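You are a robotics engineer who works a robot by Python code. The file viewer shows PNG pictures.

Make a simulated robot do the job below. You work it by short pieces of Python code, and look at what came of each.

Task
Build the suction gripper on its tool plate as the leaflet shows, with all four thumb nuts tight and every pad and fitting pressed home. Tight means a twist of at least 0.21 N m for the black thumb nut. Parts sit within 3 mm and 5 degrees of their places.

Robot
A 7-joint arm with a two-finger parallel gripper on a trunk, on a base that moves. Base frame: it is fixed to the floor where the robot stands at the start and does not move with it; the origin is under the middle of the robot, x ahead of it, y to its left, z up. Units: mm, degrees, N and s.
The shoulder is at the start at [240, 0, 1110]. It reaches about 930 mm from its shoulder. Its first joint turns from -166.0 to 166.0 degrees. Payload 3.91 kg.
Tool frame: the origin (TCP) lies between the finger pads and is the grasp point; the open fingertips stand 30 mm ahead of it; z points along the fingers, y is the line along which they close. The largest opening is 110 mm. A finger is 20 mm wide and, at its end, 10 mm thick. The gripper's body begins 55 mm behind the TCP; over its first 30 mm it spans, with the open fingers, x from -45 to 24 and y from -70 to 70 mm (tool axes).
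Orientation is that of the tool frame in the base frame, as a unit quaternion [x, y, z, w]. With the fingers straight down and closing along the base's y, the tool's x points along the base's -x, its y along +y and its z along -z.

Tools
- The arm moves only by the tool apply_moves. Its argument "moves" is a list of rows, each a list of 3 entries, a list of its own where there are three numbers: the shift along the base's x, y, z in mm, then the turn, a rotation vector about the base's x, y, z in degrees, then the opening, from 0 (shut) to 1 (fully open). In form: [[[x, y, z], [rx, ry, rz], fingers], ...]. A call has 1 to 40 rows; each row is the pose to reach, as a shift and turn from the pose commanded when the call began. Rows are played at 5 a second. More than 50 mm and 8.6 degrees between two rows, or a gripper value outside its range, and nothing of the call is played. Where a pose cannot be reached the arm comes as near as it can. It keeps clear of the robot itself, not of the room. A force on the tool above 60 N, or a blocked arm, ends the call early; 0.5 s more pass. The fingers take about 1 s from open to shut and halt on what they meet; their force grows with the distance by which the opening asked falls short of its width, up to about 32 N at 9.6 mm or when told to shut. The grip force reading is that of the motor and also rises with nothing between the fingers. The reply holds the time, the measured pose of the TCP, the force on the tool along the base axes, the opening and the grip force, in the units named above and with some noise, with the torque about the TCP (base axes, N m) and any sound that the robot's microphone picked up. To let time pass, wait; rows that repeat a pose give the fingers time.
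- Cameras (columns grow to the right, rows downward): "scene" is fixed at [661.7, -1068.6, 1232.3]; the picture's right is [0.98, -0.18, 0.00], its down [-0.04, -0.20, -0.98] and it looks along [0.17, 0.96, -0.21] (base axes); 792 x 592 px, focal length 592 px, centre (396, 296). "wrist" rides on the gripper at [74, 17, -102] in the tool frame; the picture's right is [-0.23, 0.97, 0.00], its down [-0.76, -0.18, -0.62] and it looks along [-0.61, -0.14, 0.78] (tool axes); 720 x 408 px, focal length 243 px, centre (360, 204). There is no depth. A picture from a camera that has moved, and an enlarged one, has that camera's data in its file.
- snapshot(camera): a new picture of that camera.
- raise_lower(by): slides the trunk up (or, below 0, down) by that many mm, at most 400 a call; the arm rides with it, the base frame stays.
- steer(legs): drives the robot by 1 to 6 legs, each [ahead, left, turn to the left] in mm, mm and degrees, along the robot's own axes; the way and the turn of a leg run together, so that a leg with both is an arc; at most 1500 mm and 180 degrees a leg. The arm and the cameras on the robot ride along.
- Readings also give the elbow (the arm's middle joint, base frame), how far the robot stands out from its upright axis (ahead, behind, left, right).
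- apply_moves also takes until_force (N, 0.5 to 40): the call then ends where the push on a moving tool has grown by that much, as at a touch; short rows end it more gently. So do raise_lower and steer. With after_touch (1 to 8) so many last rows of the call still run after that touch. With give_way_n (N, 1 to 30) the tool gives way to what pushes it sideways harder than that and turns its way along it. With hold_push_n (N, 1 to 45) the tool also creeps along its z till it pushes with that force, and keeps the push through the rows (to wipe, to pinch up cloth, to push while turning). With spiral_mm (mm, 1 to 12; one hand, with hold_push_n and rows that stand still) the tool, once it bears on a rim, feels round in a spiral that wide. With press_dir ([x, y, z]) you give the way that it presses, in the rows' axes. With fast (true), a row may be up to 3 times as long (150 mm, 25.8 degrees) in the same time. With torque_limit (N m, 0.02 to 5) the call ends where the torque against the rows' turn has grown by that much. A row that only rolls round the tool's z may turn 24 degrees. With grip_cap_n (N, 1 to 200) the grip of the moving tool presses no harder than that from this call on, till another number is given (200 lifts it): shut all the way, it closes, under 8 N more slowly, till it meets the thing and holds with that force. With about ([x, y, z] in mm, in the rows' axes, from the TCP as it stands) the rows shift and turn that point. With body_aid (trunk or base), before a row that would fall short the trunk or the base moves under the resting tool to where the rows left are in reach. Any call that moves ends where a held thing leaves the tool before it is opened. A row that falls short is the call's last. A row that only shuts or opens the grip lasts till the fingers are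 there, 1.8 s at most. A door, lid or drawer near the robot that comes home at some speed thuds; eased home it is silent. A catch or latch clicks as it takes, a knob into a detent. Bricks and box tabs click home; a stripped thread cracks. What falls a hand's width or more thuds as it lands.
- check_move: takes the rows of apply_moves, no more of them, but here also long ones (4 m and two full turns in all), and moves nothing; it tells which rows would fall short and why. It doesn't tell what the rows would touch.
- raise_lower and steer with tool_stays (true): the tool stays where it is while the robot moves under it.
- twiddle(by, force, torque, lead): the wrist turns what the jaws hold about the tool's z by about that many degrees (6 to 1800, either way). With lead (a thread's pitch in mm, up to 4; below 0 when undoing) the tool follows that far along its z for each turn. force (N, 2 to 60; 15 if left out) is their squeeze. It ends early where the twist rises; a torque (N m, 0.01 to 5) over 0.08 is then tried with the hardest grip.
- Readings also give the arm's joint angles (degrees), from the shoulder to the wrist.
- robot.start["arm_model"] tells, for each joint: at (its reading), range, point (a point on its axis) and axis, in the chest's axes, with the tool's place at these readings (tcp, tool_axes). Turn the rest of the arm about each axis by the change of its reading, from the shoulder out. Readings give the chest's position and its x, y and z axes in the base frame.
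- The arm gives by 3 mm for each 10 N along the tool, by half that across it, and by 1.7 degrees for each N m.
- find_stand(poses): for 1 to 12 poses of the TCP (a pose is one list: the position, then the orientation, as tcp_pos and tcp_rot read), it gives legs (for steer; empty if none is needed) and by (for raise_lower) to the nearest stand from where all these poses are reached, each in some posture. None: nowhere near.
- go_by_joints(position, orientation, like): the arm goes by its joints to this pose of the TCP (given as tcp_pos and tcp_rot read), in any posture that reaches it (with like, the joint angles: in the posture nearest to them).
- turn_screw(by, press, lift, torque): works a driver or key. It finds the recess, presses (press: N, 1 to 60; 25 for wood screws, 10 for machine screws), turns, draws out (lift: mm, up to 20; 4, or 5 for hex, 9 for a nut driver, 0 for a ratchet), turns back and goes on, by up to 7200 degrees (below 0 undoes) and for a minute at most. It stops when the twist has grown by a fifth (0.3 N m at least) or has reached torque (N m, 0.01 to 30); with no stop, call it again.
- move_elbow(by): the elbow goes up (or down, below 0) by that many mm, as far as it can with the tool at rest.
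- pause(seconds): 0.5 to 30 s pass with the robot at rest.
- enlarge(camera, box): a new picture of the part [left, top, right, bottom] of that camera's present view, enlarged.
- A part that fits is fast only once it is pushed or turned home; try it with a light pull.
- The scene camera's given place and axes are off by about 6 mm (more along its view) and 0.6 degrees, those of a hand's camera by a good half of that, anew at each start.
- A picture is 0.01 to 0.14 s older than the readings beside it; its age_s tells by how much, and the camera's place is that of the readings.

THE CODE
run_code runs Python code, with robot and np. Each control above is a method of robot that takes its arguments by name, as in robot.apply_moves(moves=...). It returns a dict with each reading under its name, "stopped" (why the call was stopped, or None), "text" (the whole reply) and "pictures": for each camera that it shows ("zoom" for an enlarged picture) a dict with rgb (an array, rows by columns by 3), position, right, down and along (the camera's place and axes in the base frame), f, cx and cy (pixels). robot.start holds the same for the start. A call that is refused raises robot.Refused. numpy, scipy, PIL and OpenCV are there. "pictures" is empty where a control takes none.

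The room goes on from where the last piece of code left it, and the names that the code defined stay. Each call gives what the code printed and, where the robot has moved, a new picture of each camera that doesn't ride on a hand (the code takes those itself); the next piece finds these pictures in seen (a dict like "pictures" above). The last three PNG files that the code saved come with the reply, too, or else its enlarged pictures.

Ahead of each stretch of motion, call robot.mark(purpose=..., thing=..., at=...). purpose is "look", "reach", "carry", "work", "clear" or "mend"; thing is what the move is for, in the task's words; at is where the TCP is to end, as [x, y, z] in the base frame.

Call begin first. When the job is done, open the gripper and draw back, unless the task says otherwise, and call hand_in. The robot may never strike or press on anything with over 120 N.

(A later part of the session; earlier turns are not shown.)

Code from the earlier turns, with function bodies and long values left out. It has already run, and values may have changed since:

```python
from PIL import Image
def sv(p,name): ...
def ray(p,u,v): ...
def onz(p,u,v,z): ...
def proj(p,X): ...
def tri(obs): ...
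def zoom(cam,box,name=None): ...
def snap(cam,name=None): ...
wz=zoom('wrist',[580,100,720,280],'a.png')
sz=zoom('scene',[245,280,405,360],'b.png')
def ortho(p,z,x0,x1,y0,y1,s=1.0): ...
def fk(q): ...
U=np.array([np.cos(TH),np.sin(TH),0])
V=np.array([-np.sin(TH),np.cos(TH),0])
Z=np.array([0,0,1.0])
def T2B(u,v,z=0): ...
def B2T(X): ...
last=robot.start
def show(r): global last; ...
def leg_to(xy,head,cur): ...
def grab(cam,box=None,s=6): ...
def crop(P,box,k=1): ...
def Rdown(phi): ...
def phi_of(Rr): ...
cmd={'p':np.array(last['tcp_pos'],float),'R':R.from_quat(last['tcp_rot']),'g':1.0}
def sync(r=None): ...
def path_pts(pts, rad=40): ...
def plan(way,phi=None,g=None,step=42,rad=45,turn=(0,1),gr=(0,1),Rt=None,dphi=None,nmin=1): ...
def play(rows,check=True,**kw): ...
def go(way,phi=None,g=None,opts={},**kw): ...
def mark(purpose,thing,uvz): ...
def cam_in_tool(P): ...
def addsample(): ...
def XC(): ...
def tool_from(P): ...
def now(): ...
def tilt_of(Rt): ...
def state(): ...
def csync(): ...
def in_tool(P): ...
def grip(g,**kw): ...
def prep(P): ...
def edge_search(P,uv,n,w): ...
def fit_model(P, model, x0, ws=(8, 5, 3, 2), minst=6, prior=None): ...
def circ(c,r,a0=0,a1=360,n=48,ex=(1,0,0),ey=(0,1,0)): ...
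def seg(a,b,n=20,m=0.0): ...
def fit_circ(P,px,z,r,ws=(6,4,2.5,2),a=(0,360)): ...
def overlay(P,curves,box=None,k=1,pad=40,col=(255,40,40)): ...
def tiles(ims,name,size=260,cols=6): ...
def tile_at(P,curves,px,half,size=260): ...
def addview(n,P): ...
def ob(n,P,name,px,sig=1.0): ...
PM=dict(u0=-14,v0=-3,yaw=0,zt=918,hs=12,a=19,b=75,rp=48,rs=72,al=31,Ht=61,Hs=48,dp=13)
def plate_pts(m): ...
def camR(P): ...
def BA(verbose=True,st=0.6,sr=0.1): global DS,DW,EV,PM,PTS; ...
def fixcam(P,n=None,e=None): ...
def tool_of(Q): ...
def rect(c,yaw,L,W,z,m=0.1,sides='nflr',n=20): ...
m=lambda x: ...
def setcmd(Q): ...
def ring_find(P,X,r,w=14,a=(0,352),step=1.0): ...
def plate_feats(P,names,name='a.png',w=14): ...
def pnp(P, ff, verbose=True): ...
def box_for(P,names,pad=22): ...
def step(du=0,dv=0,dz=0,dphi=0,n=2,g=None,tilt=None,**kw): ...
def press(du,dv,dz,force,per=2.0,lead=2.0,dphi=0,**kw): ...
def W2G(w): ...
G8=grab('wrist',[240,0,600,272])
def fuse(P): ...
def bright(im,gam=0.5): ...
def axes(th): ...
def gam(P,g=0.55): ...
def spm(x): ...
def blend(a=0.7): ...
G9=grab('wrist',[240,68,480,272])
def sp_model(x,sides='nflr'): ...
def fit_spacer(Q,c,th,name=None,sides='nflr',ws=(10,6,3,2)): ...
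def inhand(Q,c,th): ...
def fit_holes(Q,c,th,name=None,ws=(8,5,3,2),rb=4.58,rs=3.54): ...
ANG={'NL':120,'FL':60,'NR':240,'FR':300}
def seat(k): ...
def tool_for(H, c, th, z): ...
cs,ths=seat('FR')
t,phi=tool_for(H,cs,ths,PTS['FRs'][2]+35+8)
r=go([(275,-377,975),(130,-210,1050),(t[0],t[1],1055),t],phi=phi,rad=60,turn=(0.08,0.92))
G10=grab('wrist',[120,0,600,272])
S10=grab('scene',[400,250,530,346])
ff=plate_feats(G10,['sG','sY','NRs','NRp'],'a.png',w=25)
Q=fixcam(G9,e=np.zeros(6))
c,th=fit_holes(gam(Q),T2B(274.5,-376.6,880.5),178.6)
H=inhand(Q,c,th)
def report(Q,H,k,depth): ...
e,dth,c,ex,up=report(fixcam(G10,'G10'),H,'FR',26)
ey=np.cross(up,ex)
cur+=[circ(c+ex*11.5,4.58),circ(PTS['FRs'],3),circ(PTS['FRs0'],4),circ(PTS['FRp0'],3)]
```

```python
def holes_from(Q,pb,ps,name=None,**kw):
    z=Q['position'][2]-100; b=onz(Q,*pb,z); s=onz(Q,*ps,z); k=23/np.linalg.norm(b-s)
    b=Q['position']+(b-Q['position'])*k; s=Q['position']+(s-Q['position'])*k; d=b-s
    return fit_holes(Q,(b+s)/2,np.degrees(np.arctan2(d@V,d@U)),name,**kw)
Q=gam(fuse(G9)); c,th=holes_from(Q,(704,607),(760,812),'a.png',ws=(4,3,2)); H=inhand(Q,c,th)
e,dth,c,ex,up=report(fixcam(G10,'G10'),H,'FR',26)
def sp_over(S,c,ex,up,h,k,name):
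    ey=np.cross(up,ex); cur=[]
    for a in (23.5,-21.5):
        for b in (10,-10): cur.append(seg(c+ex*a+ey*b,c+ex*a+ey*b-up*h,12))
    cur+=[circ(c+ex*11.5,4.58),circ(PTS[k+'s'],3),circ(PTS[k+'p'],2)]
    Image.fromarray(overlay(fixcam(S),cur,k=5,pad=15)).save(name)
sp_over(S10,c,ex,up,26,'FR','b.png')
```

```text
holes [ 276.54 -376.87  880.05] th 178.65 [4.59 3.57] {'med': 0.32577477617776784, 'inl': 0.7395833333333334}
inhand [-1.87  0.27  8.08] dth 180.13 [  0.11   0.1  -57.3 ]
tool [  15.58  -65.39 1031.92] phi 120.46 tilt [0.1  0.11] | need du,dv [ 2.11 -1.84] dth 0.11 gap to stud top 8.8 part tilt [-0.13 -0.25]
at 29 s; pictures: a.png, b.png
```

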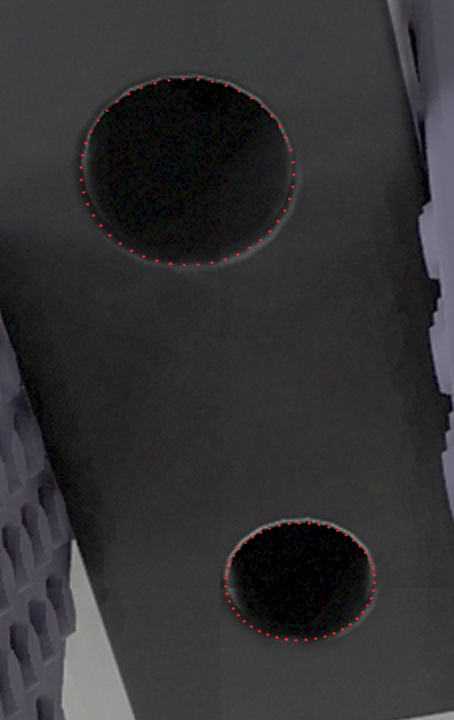

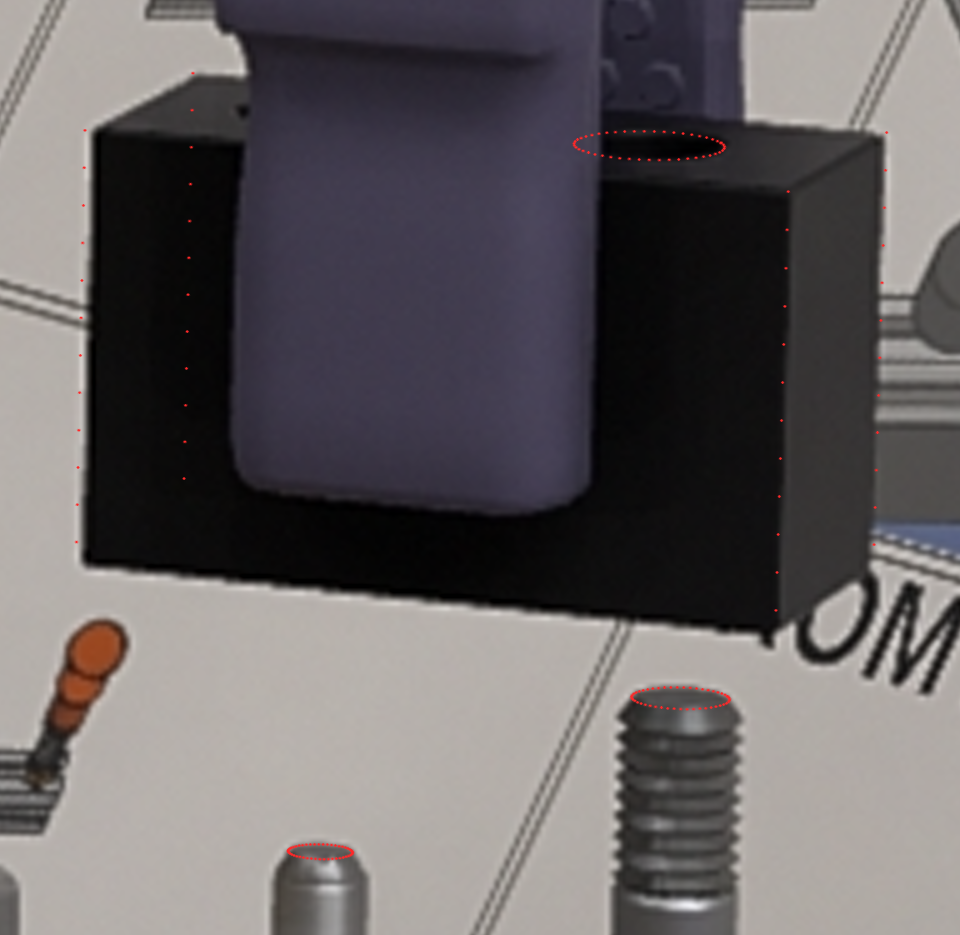

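```python
def slide(du,dv,dphi,zs,force,lead=1,**kw):
    rows=[]
    for i,z in enumerate(zs):
        a=min(1,(i+1)/lead); d=U*du*a+V*dv*a-Z*z
        rows.append([[float(x) for x in d],[0,0,float(dphi*a)],cmd['g']])
    r=play(rows,until_force=force,**kw); return r
zs=[1.5,3,4.5,6,8,10,13,16,19,22]+list(np.arange(27,60,5))+[60,62,64,66,68,70]
r=slide(2.4,-2.0,0.1,zs,10,lead=2); state()
S=grab('scene',[400,270,530,366]); sv(crop(S,[150,100,650,500],2.4),'b.png')
```

```text
t 33.8 stop stopped in row 23: the force on the tool changed by as much as was asked; the commanded pose now lies on the row's line, as far along as the tool got tcp [980.8 -29.1 967.9] uvz [ 17.66 -67.33 967.9 ] F [-0.2, 0.8, 1.8] T [0.02, 0.01, 0.02] w 19.3 gf 32.4 q [-87.5, 99.5, 93.0, 136.0, 85.7, 81.1, 11.8]

 est uvz [ 17.7  -68.1  967.39] phi 120.55 tilt [-0.04  0.11]
at 34 s; pictures: scene, b.png
```

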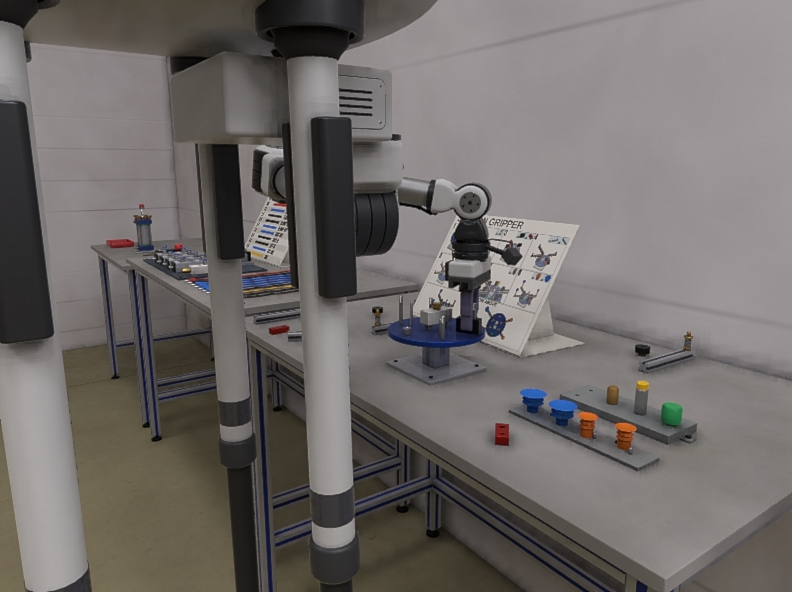

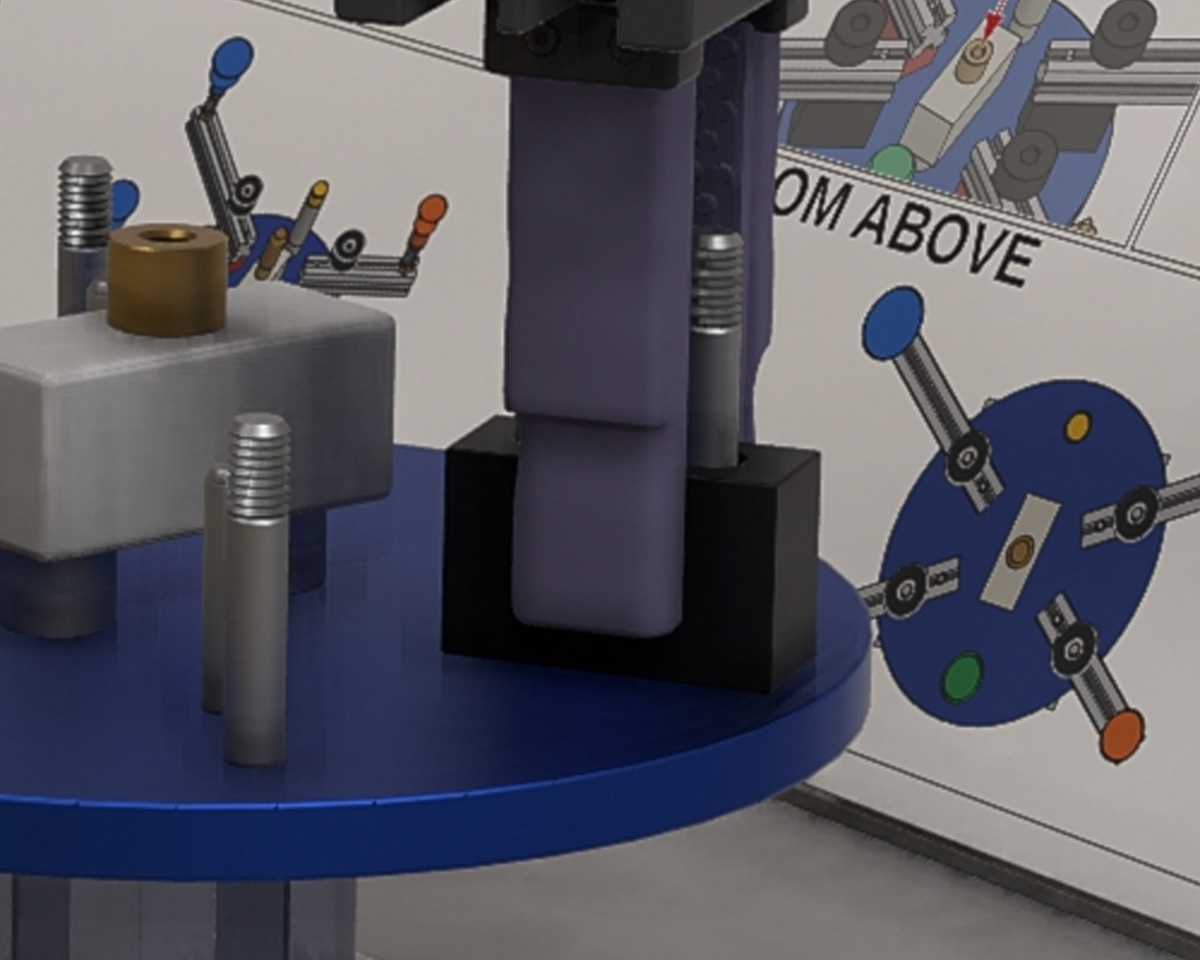

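```python
szf=fixcam(dict(sz,cam='scene')); wzf=fixcam(dict(wz,cam='wrist'))
for k,a,z in [('red1 small',(147,335),866),('red1 big',(189,327),866),('blk1 a',(418,207),880),('blk1 b',(459,202),880),('nut1',(657,235),870),('L1 stem',(306,169),912),('L1 end',(48,279),872),('L2 stem',(430,266),912),('L2 end',(212,355),872),('L3 stem',(657,245),912)]:
    print(k,B2T(onz(szf,*a,z)))
print(B2T(tri([(wzf,612,247),(szf,430,265)])[0]),B2T(tri([(wzf,574,329),(szf,657,244)])[0]))
print('nuts',B2T(onz(wzf,722,285,868)),B2T(onz(wzf,718,357,868)))
print('shoulder',B2T(np.array(last['chest position'])+100*np.array(last['chest axes'][0])))
sv(crop(dict(sz),[60,150,560,420],3),'a.png')
```

```text
red1 small [-178.58  395.24  866.  ]
red1 big [-156.2  397.4  866. ]
blk1 a [ 27.94 510.47 880.  ]
blk1 b [ 52.29 508.63 880.  ]
nut1 [122.14 416.25 870.  ]
L1 stem [-43.68 498.66 912.  ]
L1 end [-185.84  502.92  872.  ]
L2 stem [-90.21 274.51 912.  ]
L2 end [-176.3   325.25  872.  ]
L3 stem [ 16.66 250.04 912.  ]
[-85.32 284.41 909.18] [ 21.93 259.19 908.92]
nuts [107.34 403.56 868.  ] [250.71 413.35 868.  ]
shoulder [-298.11 -181.65 1168.62]
at 34 s; pictures: a.png
```

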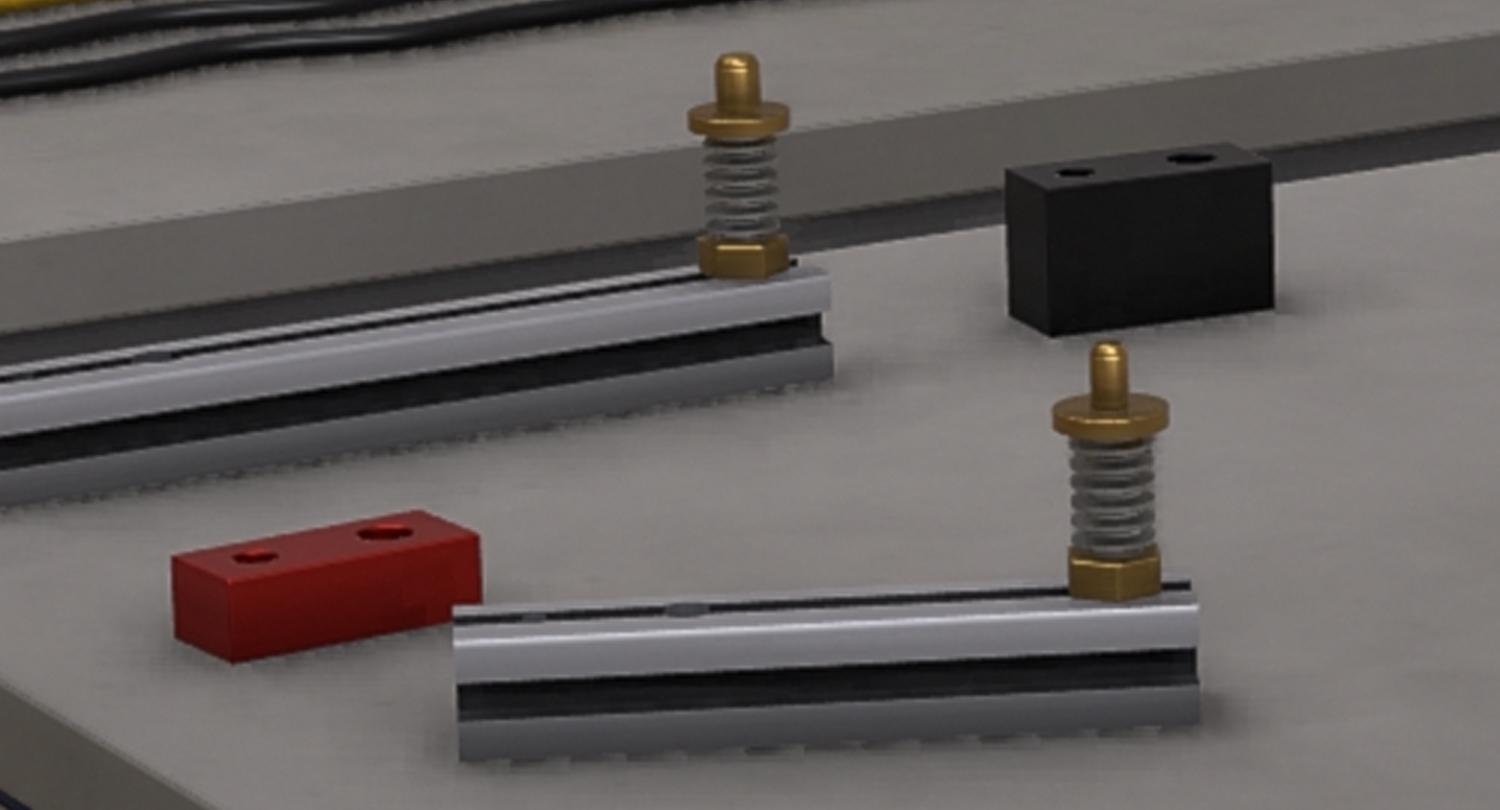

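```python
def shoulder(): return B2T(np.array(last['chest position'])+100*np.array(last['chest axes'][0]))
def drive_to(us,vs):
    s=shoulder(); d=U*(us-s[0])+V*(vs-s[1]); ax=np.array(last['chest axes'])
    r=robot.steer(legs=[[float(d@ax[0]),float(d@ax[1]),0.0]]); show(r); sync(); blend(1.0); print('shoulder',shoulder(),r['robot x, y, heading']); return r
mark('clear','black spacer',(17.7,-67.5,1040))
r=grip(W2G(38))
r=go([(17.7,-67.5,1040)],step=35)
mark('reach','black spacer',(40,510,888))
drive_to(-332,-90)
rows=plan([(0,250,1045),(42,505,965)],phi=176,g=W2G(42),rad=120)
print(robot.check_move(moves=rows)['text']); 
d=T2B(40,510,888)-cmd['p']; print(robot.check_move(moves=rows+[[[float(x) for x in d],rows[-1][1],rows[-1][2]]])['text'])
```

```text
t 35.0 stop None tcp [980.8 -29.1 967.9] uvz [ 17.66 -67.33 967.9 ] F [0.0, 0.0, 0.3] T [0.01, -0.01, 0.0] w 38.5 gf 0.1 q [-87.5, 99.5, 93.0, 136.0, 85.7, 81.1, 11.8]
t 36.2 stop None tcp [ 980.6  -29.6 1039.6] uvz [  17.27  -67.7  1039.6 ] F [-0.4, -0.2, 0.1] T [-0.02, -0.02, 0.01] w 38.5 gf 0.1 q [-88.9, 104.1, 81.6, 134.5, 74.4, 86.0, 13.7]
 meas-cmd [-0.31 -0.36 -0.4 ] [ 0.11 -0.03  0.  ]
t 37.8 stop None tcp [ 912.7   40.3 1040. ] uvz [ -15.85   23.94 1040.  ] F [1.0, -0.3, -0.5] T [0.0, 0.0, -0.01] w 38.5 gf 0.1 q [-88.9, 104.0, 81.7, 134.5, 74.5, 86.0, 13.7]
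shoulder [-332.62  -89.98 1167.41] [449.0, -294.4, 24.8]
every row is in reach
every row is in reach
at 38 s; pictures: scene
```

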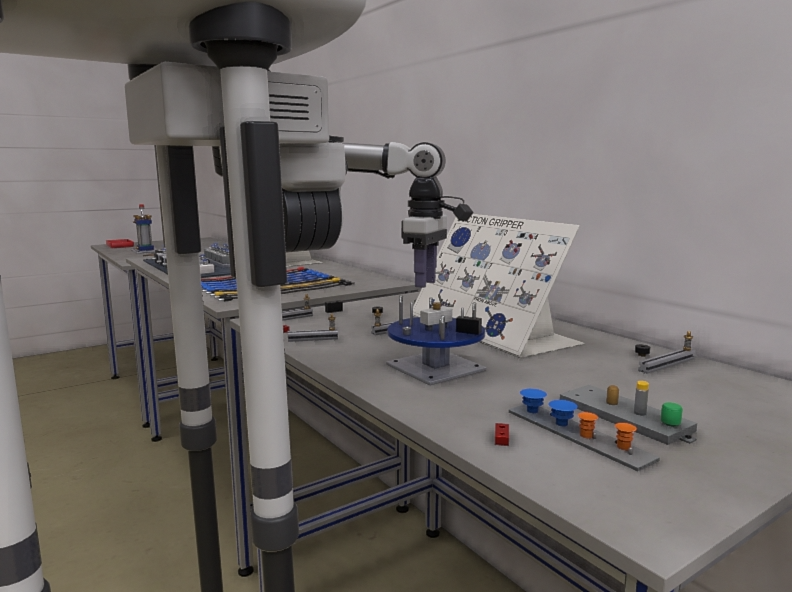

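```python
addsample(); G11=grab('wrist'); sv(crop(G11,[0,0,4320,1632],1/3),'a.png')
r=play(rows); addsample(); state(); print(r['elbow'])
G12=grab('wrist'); sv(crop(G12,[0,0,4320,1632],1/3),'b.png')
```

```text
t 41.1 stop None tcp [764.5 503.3 964.8] uvz [ 39.61 506.91 964.8 ] F [-0.1, 0.1, 0.2] T [-0.02, 0.01, 0.02] w 41.4 gf 0.0 q [-76.9, 92.6, 96.9, 38.8, 83.1, 87.8, 42.5]
 meas-cmd [-2.97  0.75 -0.2 ] [-0.02  0.11  0.09]
 est uvz [ 39.46 505.15 965.09] phi 176.16 tilt [-0.15 -0.05]
[634.5, 165.6, 1179.6]
at 41 s; pictures: scene, a.png, b.png
```

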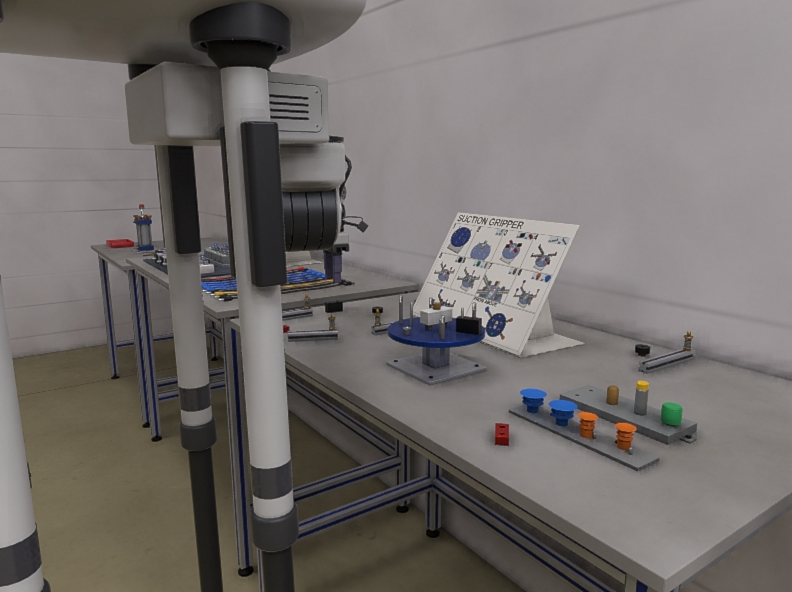

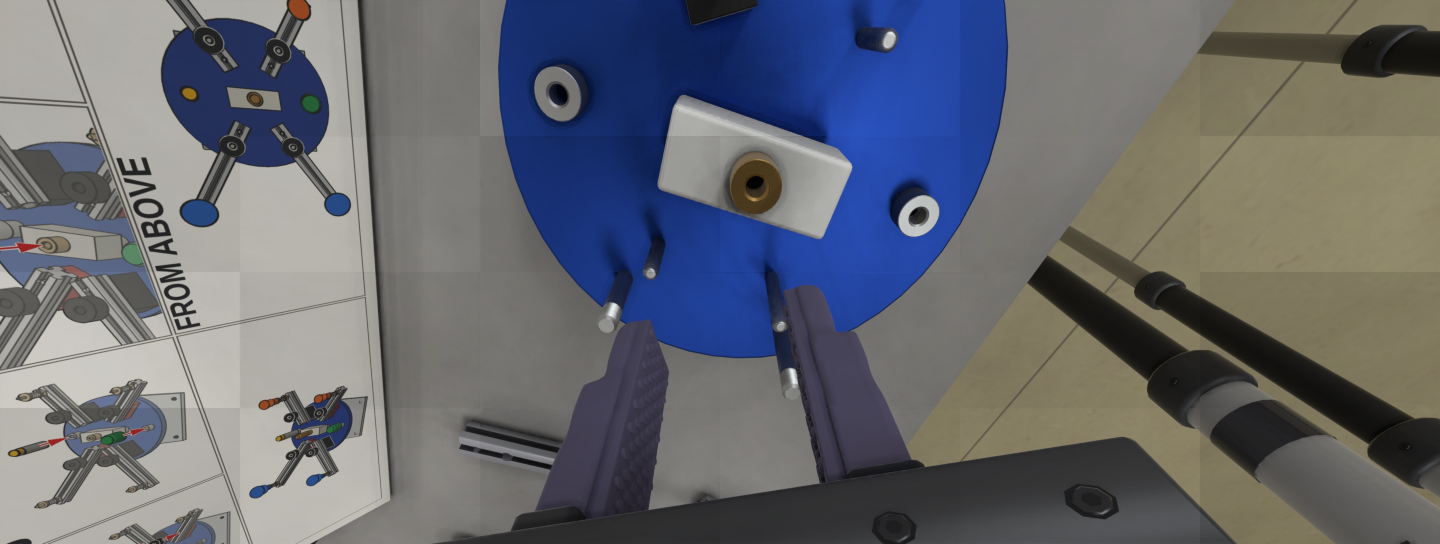

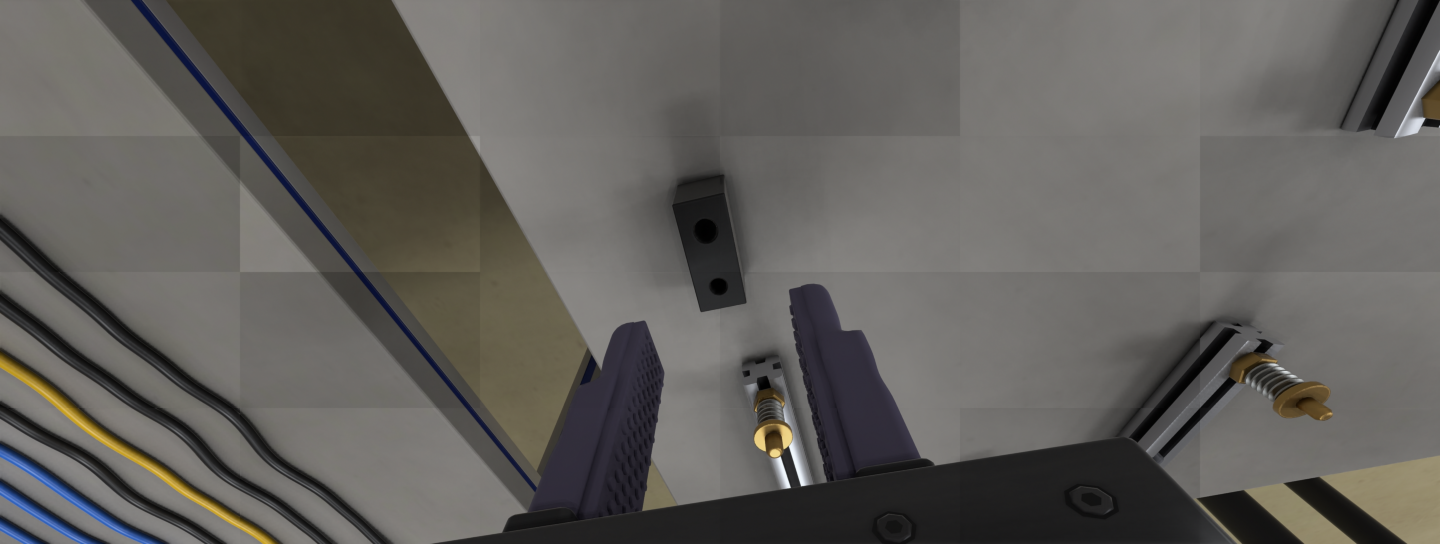

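```python
ff=plate_feats(G11,['sG','sY','FLs','NLs','NRp'],'b.png',w=25)
for k,f in ff.items(): ob('G11',G11,k,f['px'],0.5 if k[-1]!='p' else 1.5)
BA()
Q=gam(fuse(G12)); c,th=holes_from(Q,(706*3,231*3),(719*3,286*3),ws=(4,3,2))
def grasp_pose(c,th,phi_near,z,xoff=0.0):
    phi=th+180*round((phi_near-th)/180); p=c-Rdown(phi).apply([-1.0+xoff,0.3,0]); t=B2T(p); t[2]=z; return t,phi
t,phi=grasp_pose(c,th,176,888.5); print(t,phi)
```

```text
sG [-1.39  0.02] 3.96 0.05 0.98
sY [-1.19 -0.55] 3.98 0.05 0.98
FLs [-1.33 -0.59] 2.97 0.11 0.96
NLs [-1.52 -0.27] 2.97 0.16 0.93
NRp [-0.67 -4.  ] 1.87 0.33 0.73
{'u0': (-15.78, 0.43), 'v0': (-11.02, 0.42), 'yaw': (0.69, 0.11), 'zt': (931.56, 3.11), 'hs': (11.55, 0.13), 'a': (18.01, 0.06), 'b': (70.01, 0.16), 'rp': (51.99, 0.12), 'rs': (75.02, 0.17), 'al': (30.01, 0.02), 'Ht': (57.52, 0.17), 'Hs': (43.54, 0.15), 'dp': (12.03, 0.11)}
DW [-0.27  1.59  1.64  0.15 -0.04 -0.12] [0.43 1.94 2.41 0.06 0.09 0.1 ] DS [-1.36 -3.3   6.69 -0.33 -0.17  0.08]
G5 [-0.39 -0.18  0.42 -0.02 -0.03  0.04]
G1 [ 0.05  0.    0.09 -0.06  0.03 -0.02]
G2 [-0.03 -0.56 -0.65  0.1   0.01 -0.02]
G3 [ 0.09  0.86 -0.06 -0.02  0.01 -0.05]
G4 [-0.33  0.17  0.25 -0.01 -0.04  0.01]
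G6 [ 0.7  -0.29  0.18  0.03  0.01  0.01]
G10 [-0.03  0.23 -0.27 -0.   -0.02  0.03]
G11 [ 0.07  0.05 -0.    0.01  0.   -0.01]
rms 0.5497830722557053 [('G6', 'NLp', array([ 0.7, -2.3])), ('G10', 'NRp', array([-0.2,  2.2])), ('G11', 'NRp', array([-0.4,  2.2]))]
holes [ 40.24 509.38 879.51] th -4.65 [4.7  3.69] {'med': 0.3380453275517835, 'inl': 0.7291666666666666}
[ 41.27 509.6  888.5 ] 175.3499400599276
at 41 s; pictures: b.png
```

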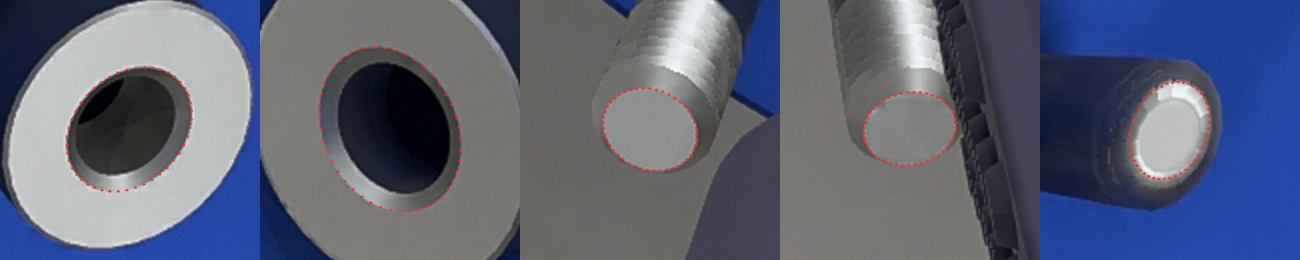

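```python
def pick(t,phi,above=35,g=None):
    blend(0.6)
    r=go([(t[0],t[1],t[2]+above),t],phi=phi,step=30,g=g); 
    if r is None: return None
    addsample(); r=grip(0); state()
    return grab('wrist',[240,68,480,272])
G13=pick(t,phi); sv(gam(crop(G13,[300,200,1140,1100],1)),'a.png')
Q=gam(fuse(G13)); c,th=holes_from(Q,(704,607),(760,812),'b.png',ws=(25,12,6,3,2)); H=inhand(Q,c,th)
```

```text
t 42.3 stop None tcp [764.6 505.8 890.1] uvz [ 40.73 509.15 890.1 ] F [-0.1, -0.4, 0.2] T [0.0, -0.01, 0.01] w 41.4 gf 0.0 q [-74.4, 86.5, 98.7, 33.7, 84.8, 82.4, 46.0]
 meas-cmd [-0.3  -0.63  1.6 ] [-0.15  0.21 -0.07]
t 43.0 stop None tcp [764.6 505.8 890.1] uvz [ 40.73 509.15 890.1 ] F [0.4, 0.6, 0.6] T [0.0, 0.01, 0.0] w 19.5 gf 31.8 q [-74.4, 86.5, 98.7, 33.7, 84.9, 82.4, 46.0]
 est uvz [ 41.06 509.1  890.05] phi 175.10 tilt [-0.19 -0.  ]
holes [ 38.35 509.31 876.03] th -4.42 [4.28 3.84] {'med': 0.6032769604182937, 'inl': 0.6145833333333334}
inhand [-2.51  0.03 14.05] dth -179.52 [ -0.18   0.02 -57.3 ]
at 43 s; pictures: scene, a.png, b.png
```

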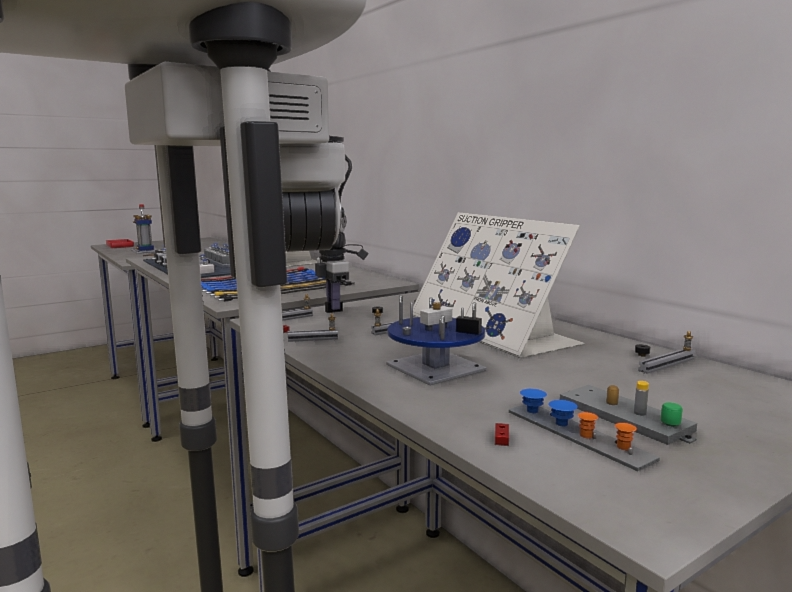

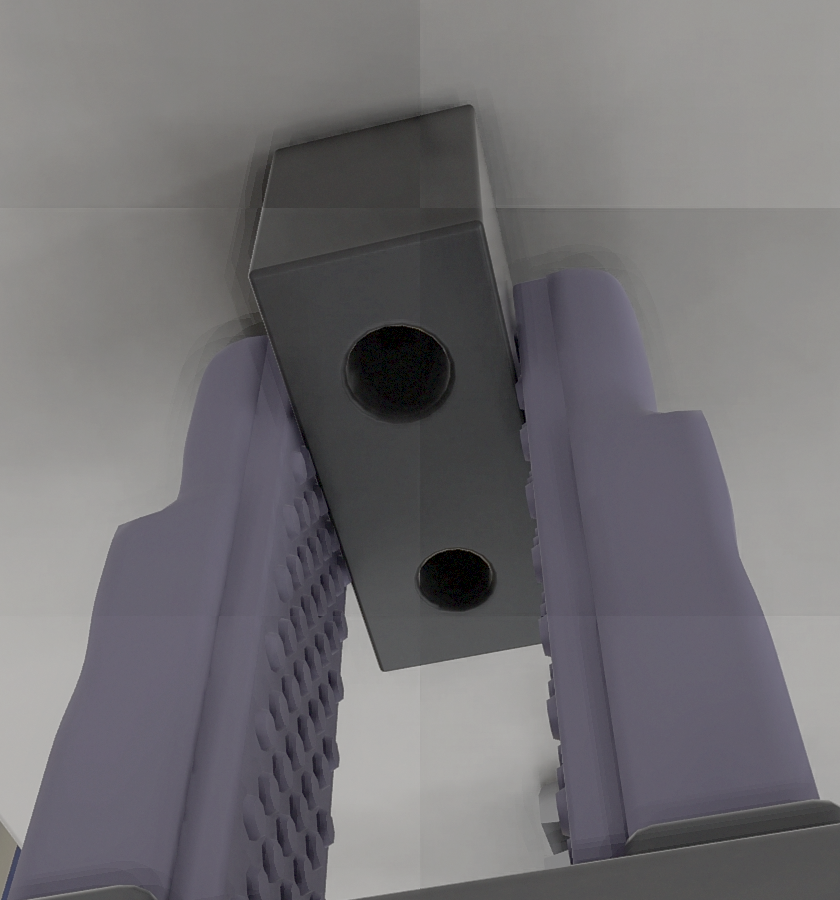

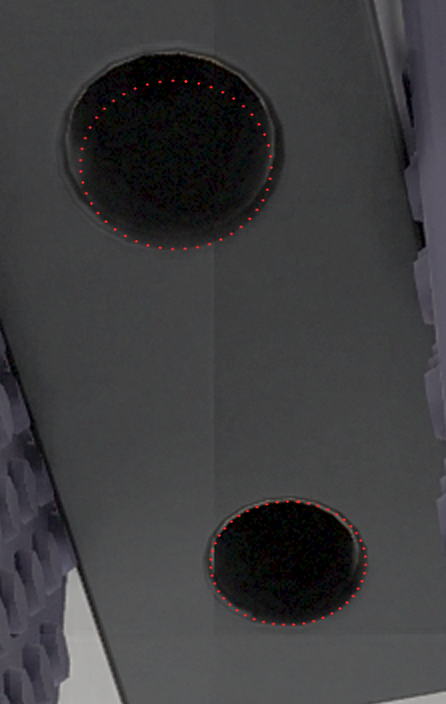

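```python
c,th=holes_from(Q,(700,574),(757,780),'b.png',ws=(4,3,2)); H=inhand(Q,c,th)
cs,ths=seat('NL'); t,phi=tool_for(H,cs,ths,PTS['NLs'][2]+H['c'][2]+28+7); phi=phi%360; print(t,phi)
blend()
rows=plan([(41,509,975),(-20,200,1055),(t[0],t[1],1060),t],phi=phi,rad=60,turn=(0.08,0.92))
d=np.array(rows[-1][0])+[0,0,-66]
print(robot.check_move(moves=rows+[[[float(x) for x in d],rows[-1][1],0]])['text'])
```

```text
holes [ 40.77 508.59 879.35] th -4.63 [4.76 3.73] {'med': 0.4510027547960078, 'inl': 0.6354166666666666}
inhand [-0.04  0.54 10.73] dth -179.73 [ -0.18   0.02 -57.3 ]
[ -48.69   43.34 1034.81] 300.41835253610384
every row is in reach
at 43 s; pictures: scene, b.png
```

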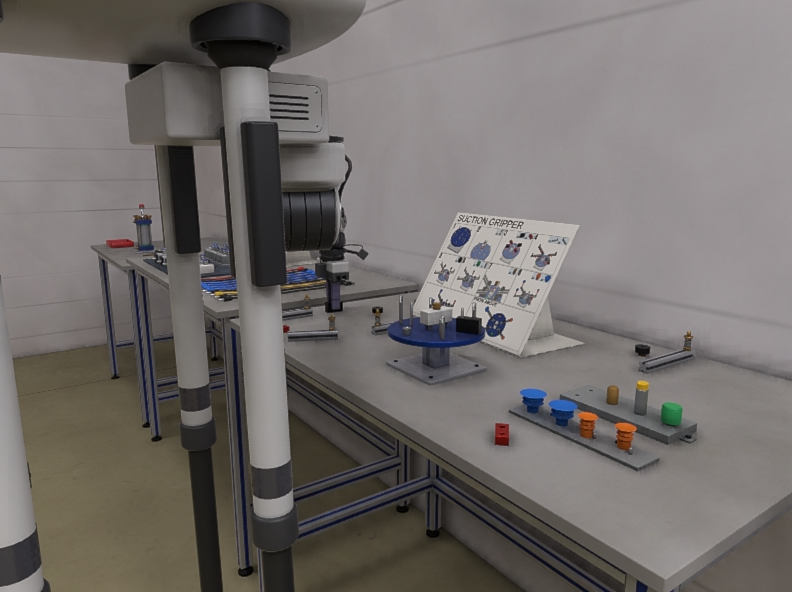

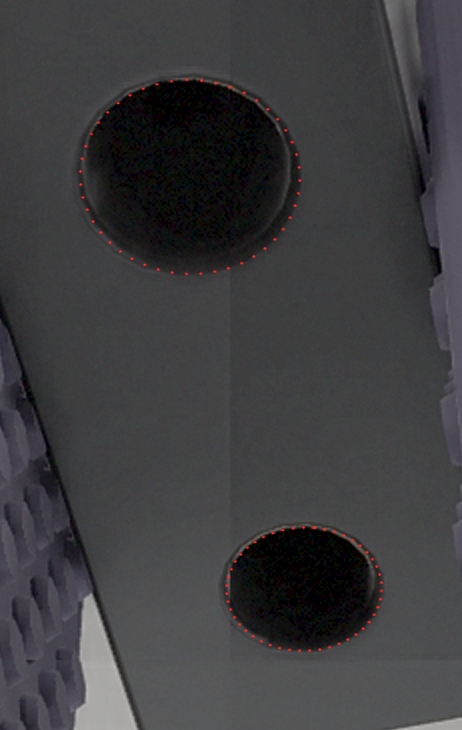

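```python
H['c'][1]-=0.18
mark('carry','black spacer',(t[0],t[1],970))
r=play(rows); addsample(); print(r['elbow'])
G14=grab('wrist',[120,0,600,272]); sv(crop(G14,[0,0,2880,1632],0.5),'a.png')
S14=grab('scene',[360,250,490,346])
ff=plate_feats(G14,['sG','sY','FLs','FLp'],None,w=22)
Q=pnp(G14,{k:f for k,f in ff.items() if f['inl']>0.6}); e,dth,c,ex,up=report(Q,H,'NL',28); sp_over(S14,c,ex,up,28,'NL','b.png')
```

```text
t 47.4 stop None tcp [ 875.6   42.  1034. ] uvz [ -48.96   40.76 1034.  ] F [0.6, -0.4, 1.1] T [-0.01, -0.03, 0.01] w 19.4 gf 31.9 q [-96.8, 111.4, 84.1, 138.5, 71.2, 77.9, -160.9]
 meas-cmd [ 0.82 -2.47 -0.81] [-0.11  0.03  0.12]
[526.1, 108.8, 1303.2]
sG [5.   7.38] 3.97 0.05 1.0
sY [8.59 8.07] 4.0 0.13 0.98
FLs [10.65  7.65] 3.02 0.21 0.93
FLp [10.98  8.12] 1.81 0.47 0.71
pnp e [-0.55 -0.79  1.03  0.12 -0.11 -0.01] res {'sG': [0.1, 0.1], 'sY': [-0.5, -0.5], 'FLs': [0.5, 0.3], 'FLp': [-1.3, -0.3]}
tool [ -48.73   41.35 1033.57] phi -59.47 tilt [-0.08 -0.03] | need du,dv [0.3  2.03] dth -0.11 gap to stud top 5.8 part tilt [ 0.19 -0.12]
at 47 s; pictures: scene, a.png, b.png
```

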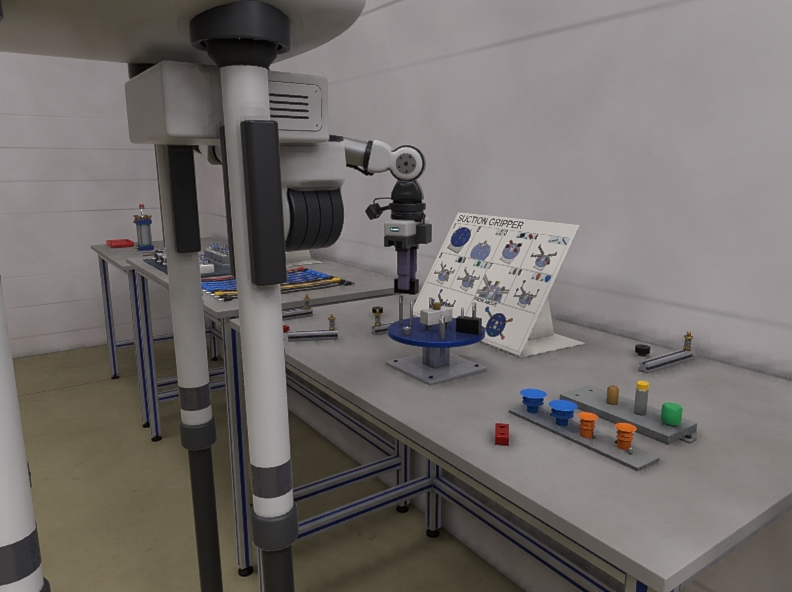

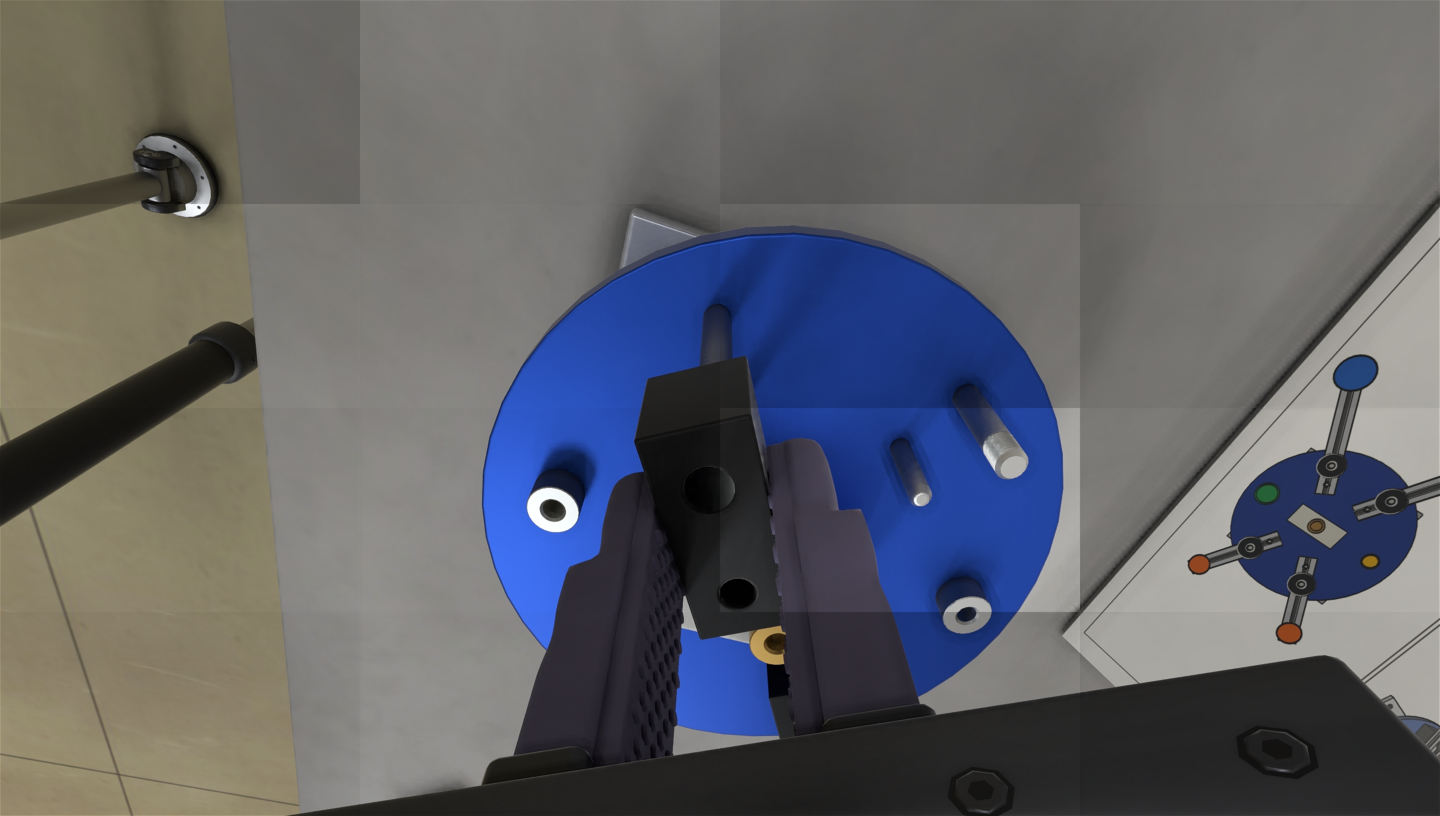

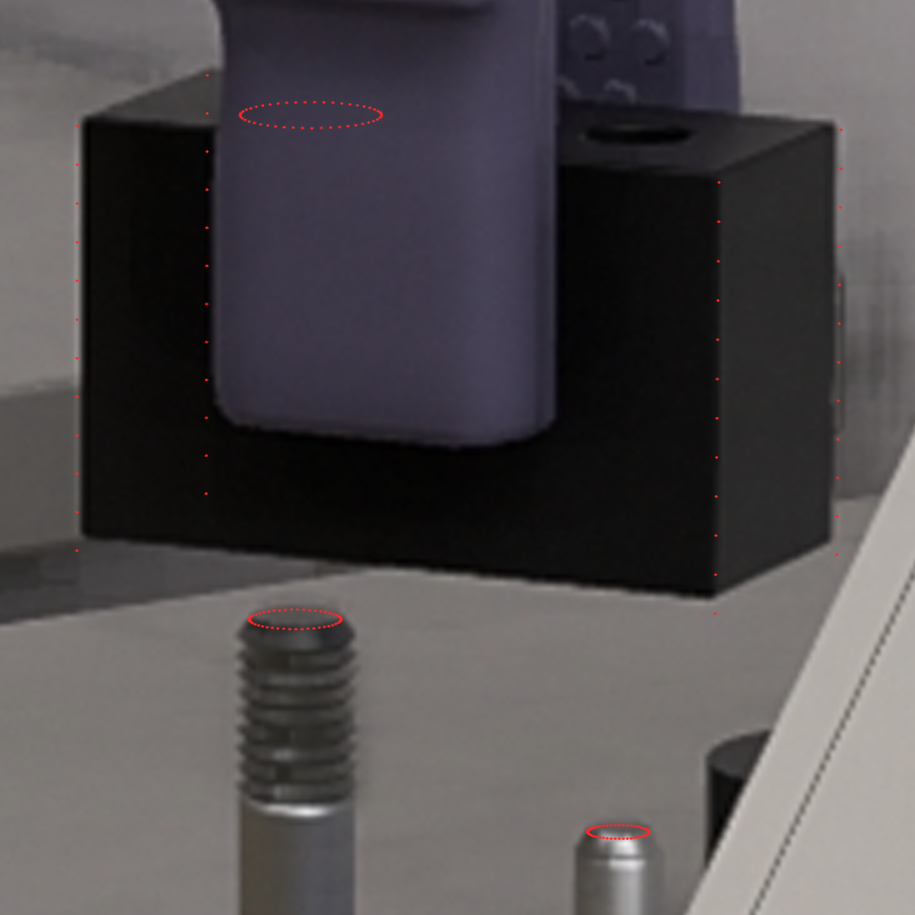

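```python
r=slide(0.3,1.9,-0.1,zs,10,lead=2); state()
S=grab('scene',[360,270,490,366]); sv(crop(S,[100,100,600,500],2.4),'b.png')
```

```text
t 50.2 stop stopped in row 12: the force on the tool changed by as much as was asked; the commanded pose now lies on the row's line, as far along as the tool got tcp [ 875.4   45.2 1016.5] uvz [ -47.83   43.76 1016.5 ] F [-0.4, -3.2, -0.2] T [-0.07, -0.06, 0.06] w 19.4 gf 32.2 q [-96.4, 110.5, 87.4, 138.7, 73.9, 76.3, -161.0]

 est uvz [ -47.57   44.11 1015.8 ] phi -59.49 tilt [-0.24 -0.19]
at 50 s; pictures: scene, b.png
```

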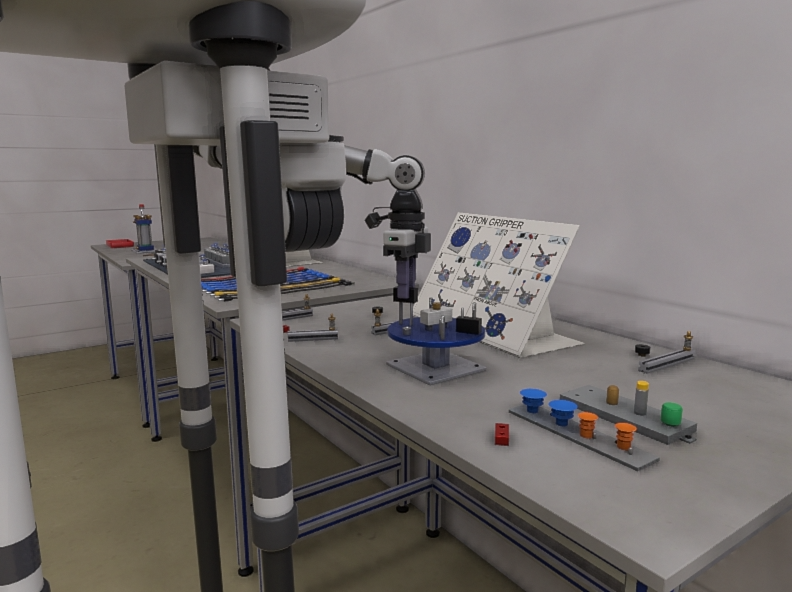

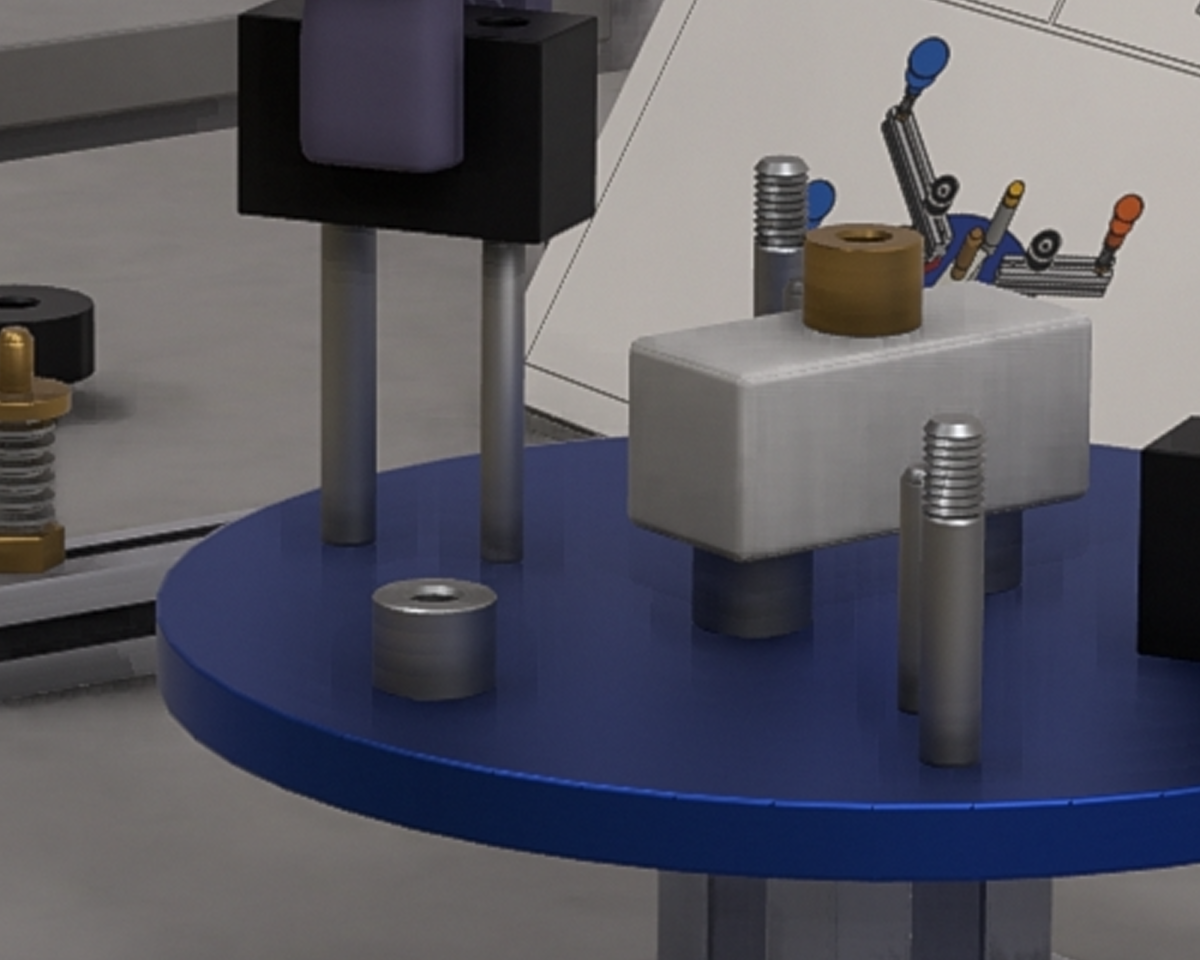

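```python
def locate(names,box=[120,0,600,272],w=22,name=None,tl=None):
    addsample(); G=grab('wrist',box)
    if name: sv(crop(G,[0,0,G['rgb'].shape[1],G['rgb'].shape[0]],0.5),name)
    ff=plate_feats(G,names,tl,w=w); return G,pnp(G,{k:f for k,f in ff.items() if f['inl']>0.6})
G15,Q=locate(['sG','sY','FLs','FLp'])
e,dth,c,ex,up=report(Q,H,'NL',28)
c2_,th2=holes_from(gam(Q),(700+720,574+408),(757+720,780+408),ws=(4,3,2)); inhand(Q,c2_,th2)
F_=np.array(last['force']); print(F_@U,F_@V)
```

```text
sG [2.41 0.87] 3.93 0.09 1.0
sY [ 1.35 -0.04] 3.95 0.17 0.93
FLs [2.38 1.04] 2.98 0.13 0.93
FLp [5.08 0.39] 1.77 0.54 0.62
pnp e [-0.42 -0.19 -0.16 -0.03  0.03  0.02] res {'sG': [0.1, -0.2], 'sY': [0.4, 0.4], 'FLs': [-0.1, -0.2], 'FLp': [-1.9, 0.2]}
tool [ -47.99   44.17 1015.89] phi -59.49 tilt [-0.2  -0.21] | need du,dv [-0.36 -0.67] dth -0.09 gap to stud top -11.9 part tilt [0.31 0.06]
holes [ -47.64   44.44 1005.11] th 120.94 [4.63 3.6 ] {'med': 0.32260355307416794, 'inl': 0.6875}
inhand [ 0.07  0.49 10.77] dth 180.43 [ -0.08  -0.28 -57.3 ]
-1.6814072581905264 -2.7518847417913816
at 50 s; pictures: 400_zoom.png, 401_zoom.png, 402_zoom.png
```

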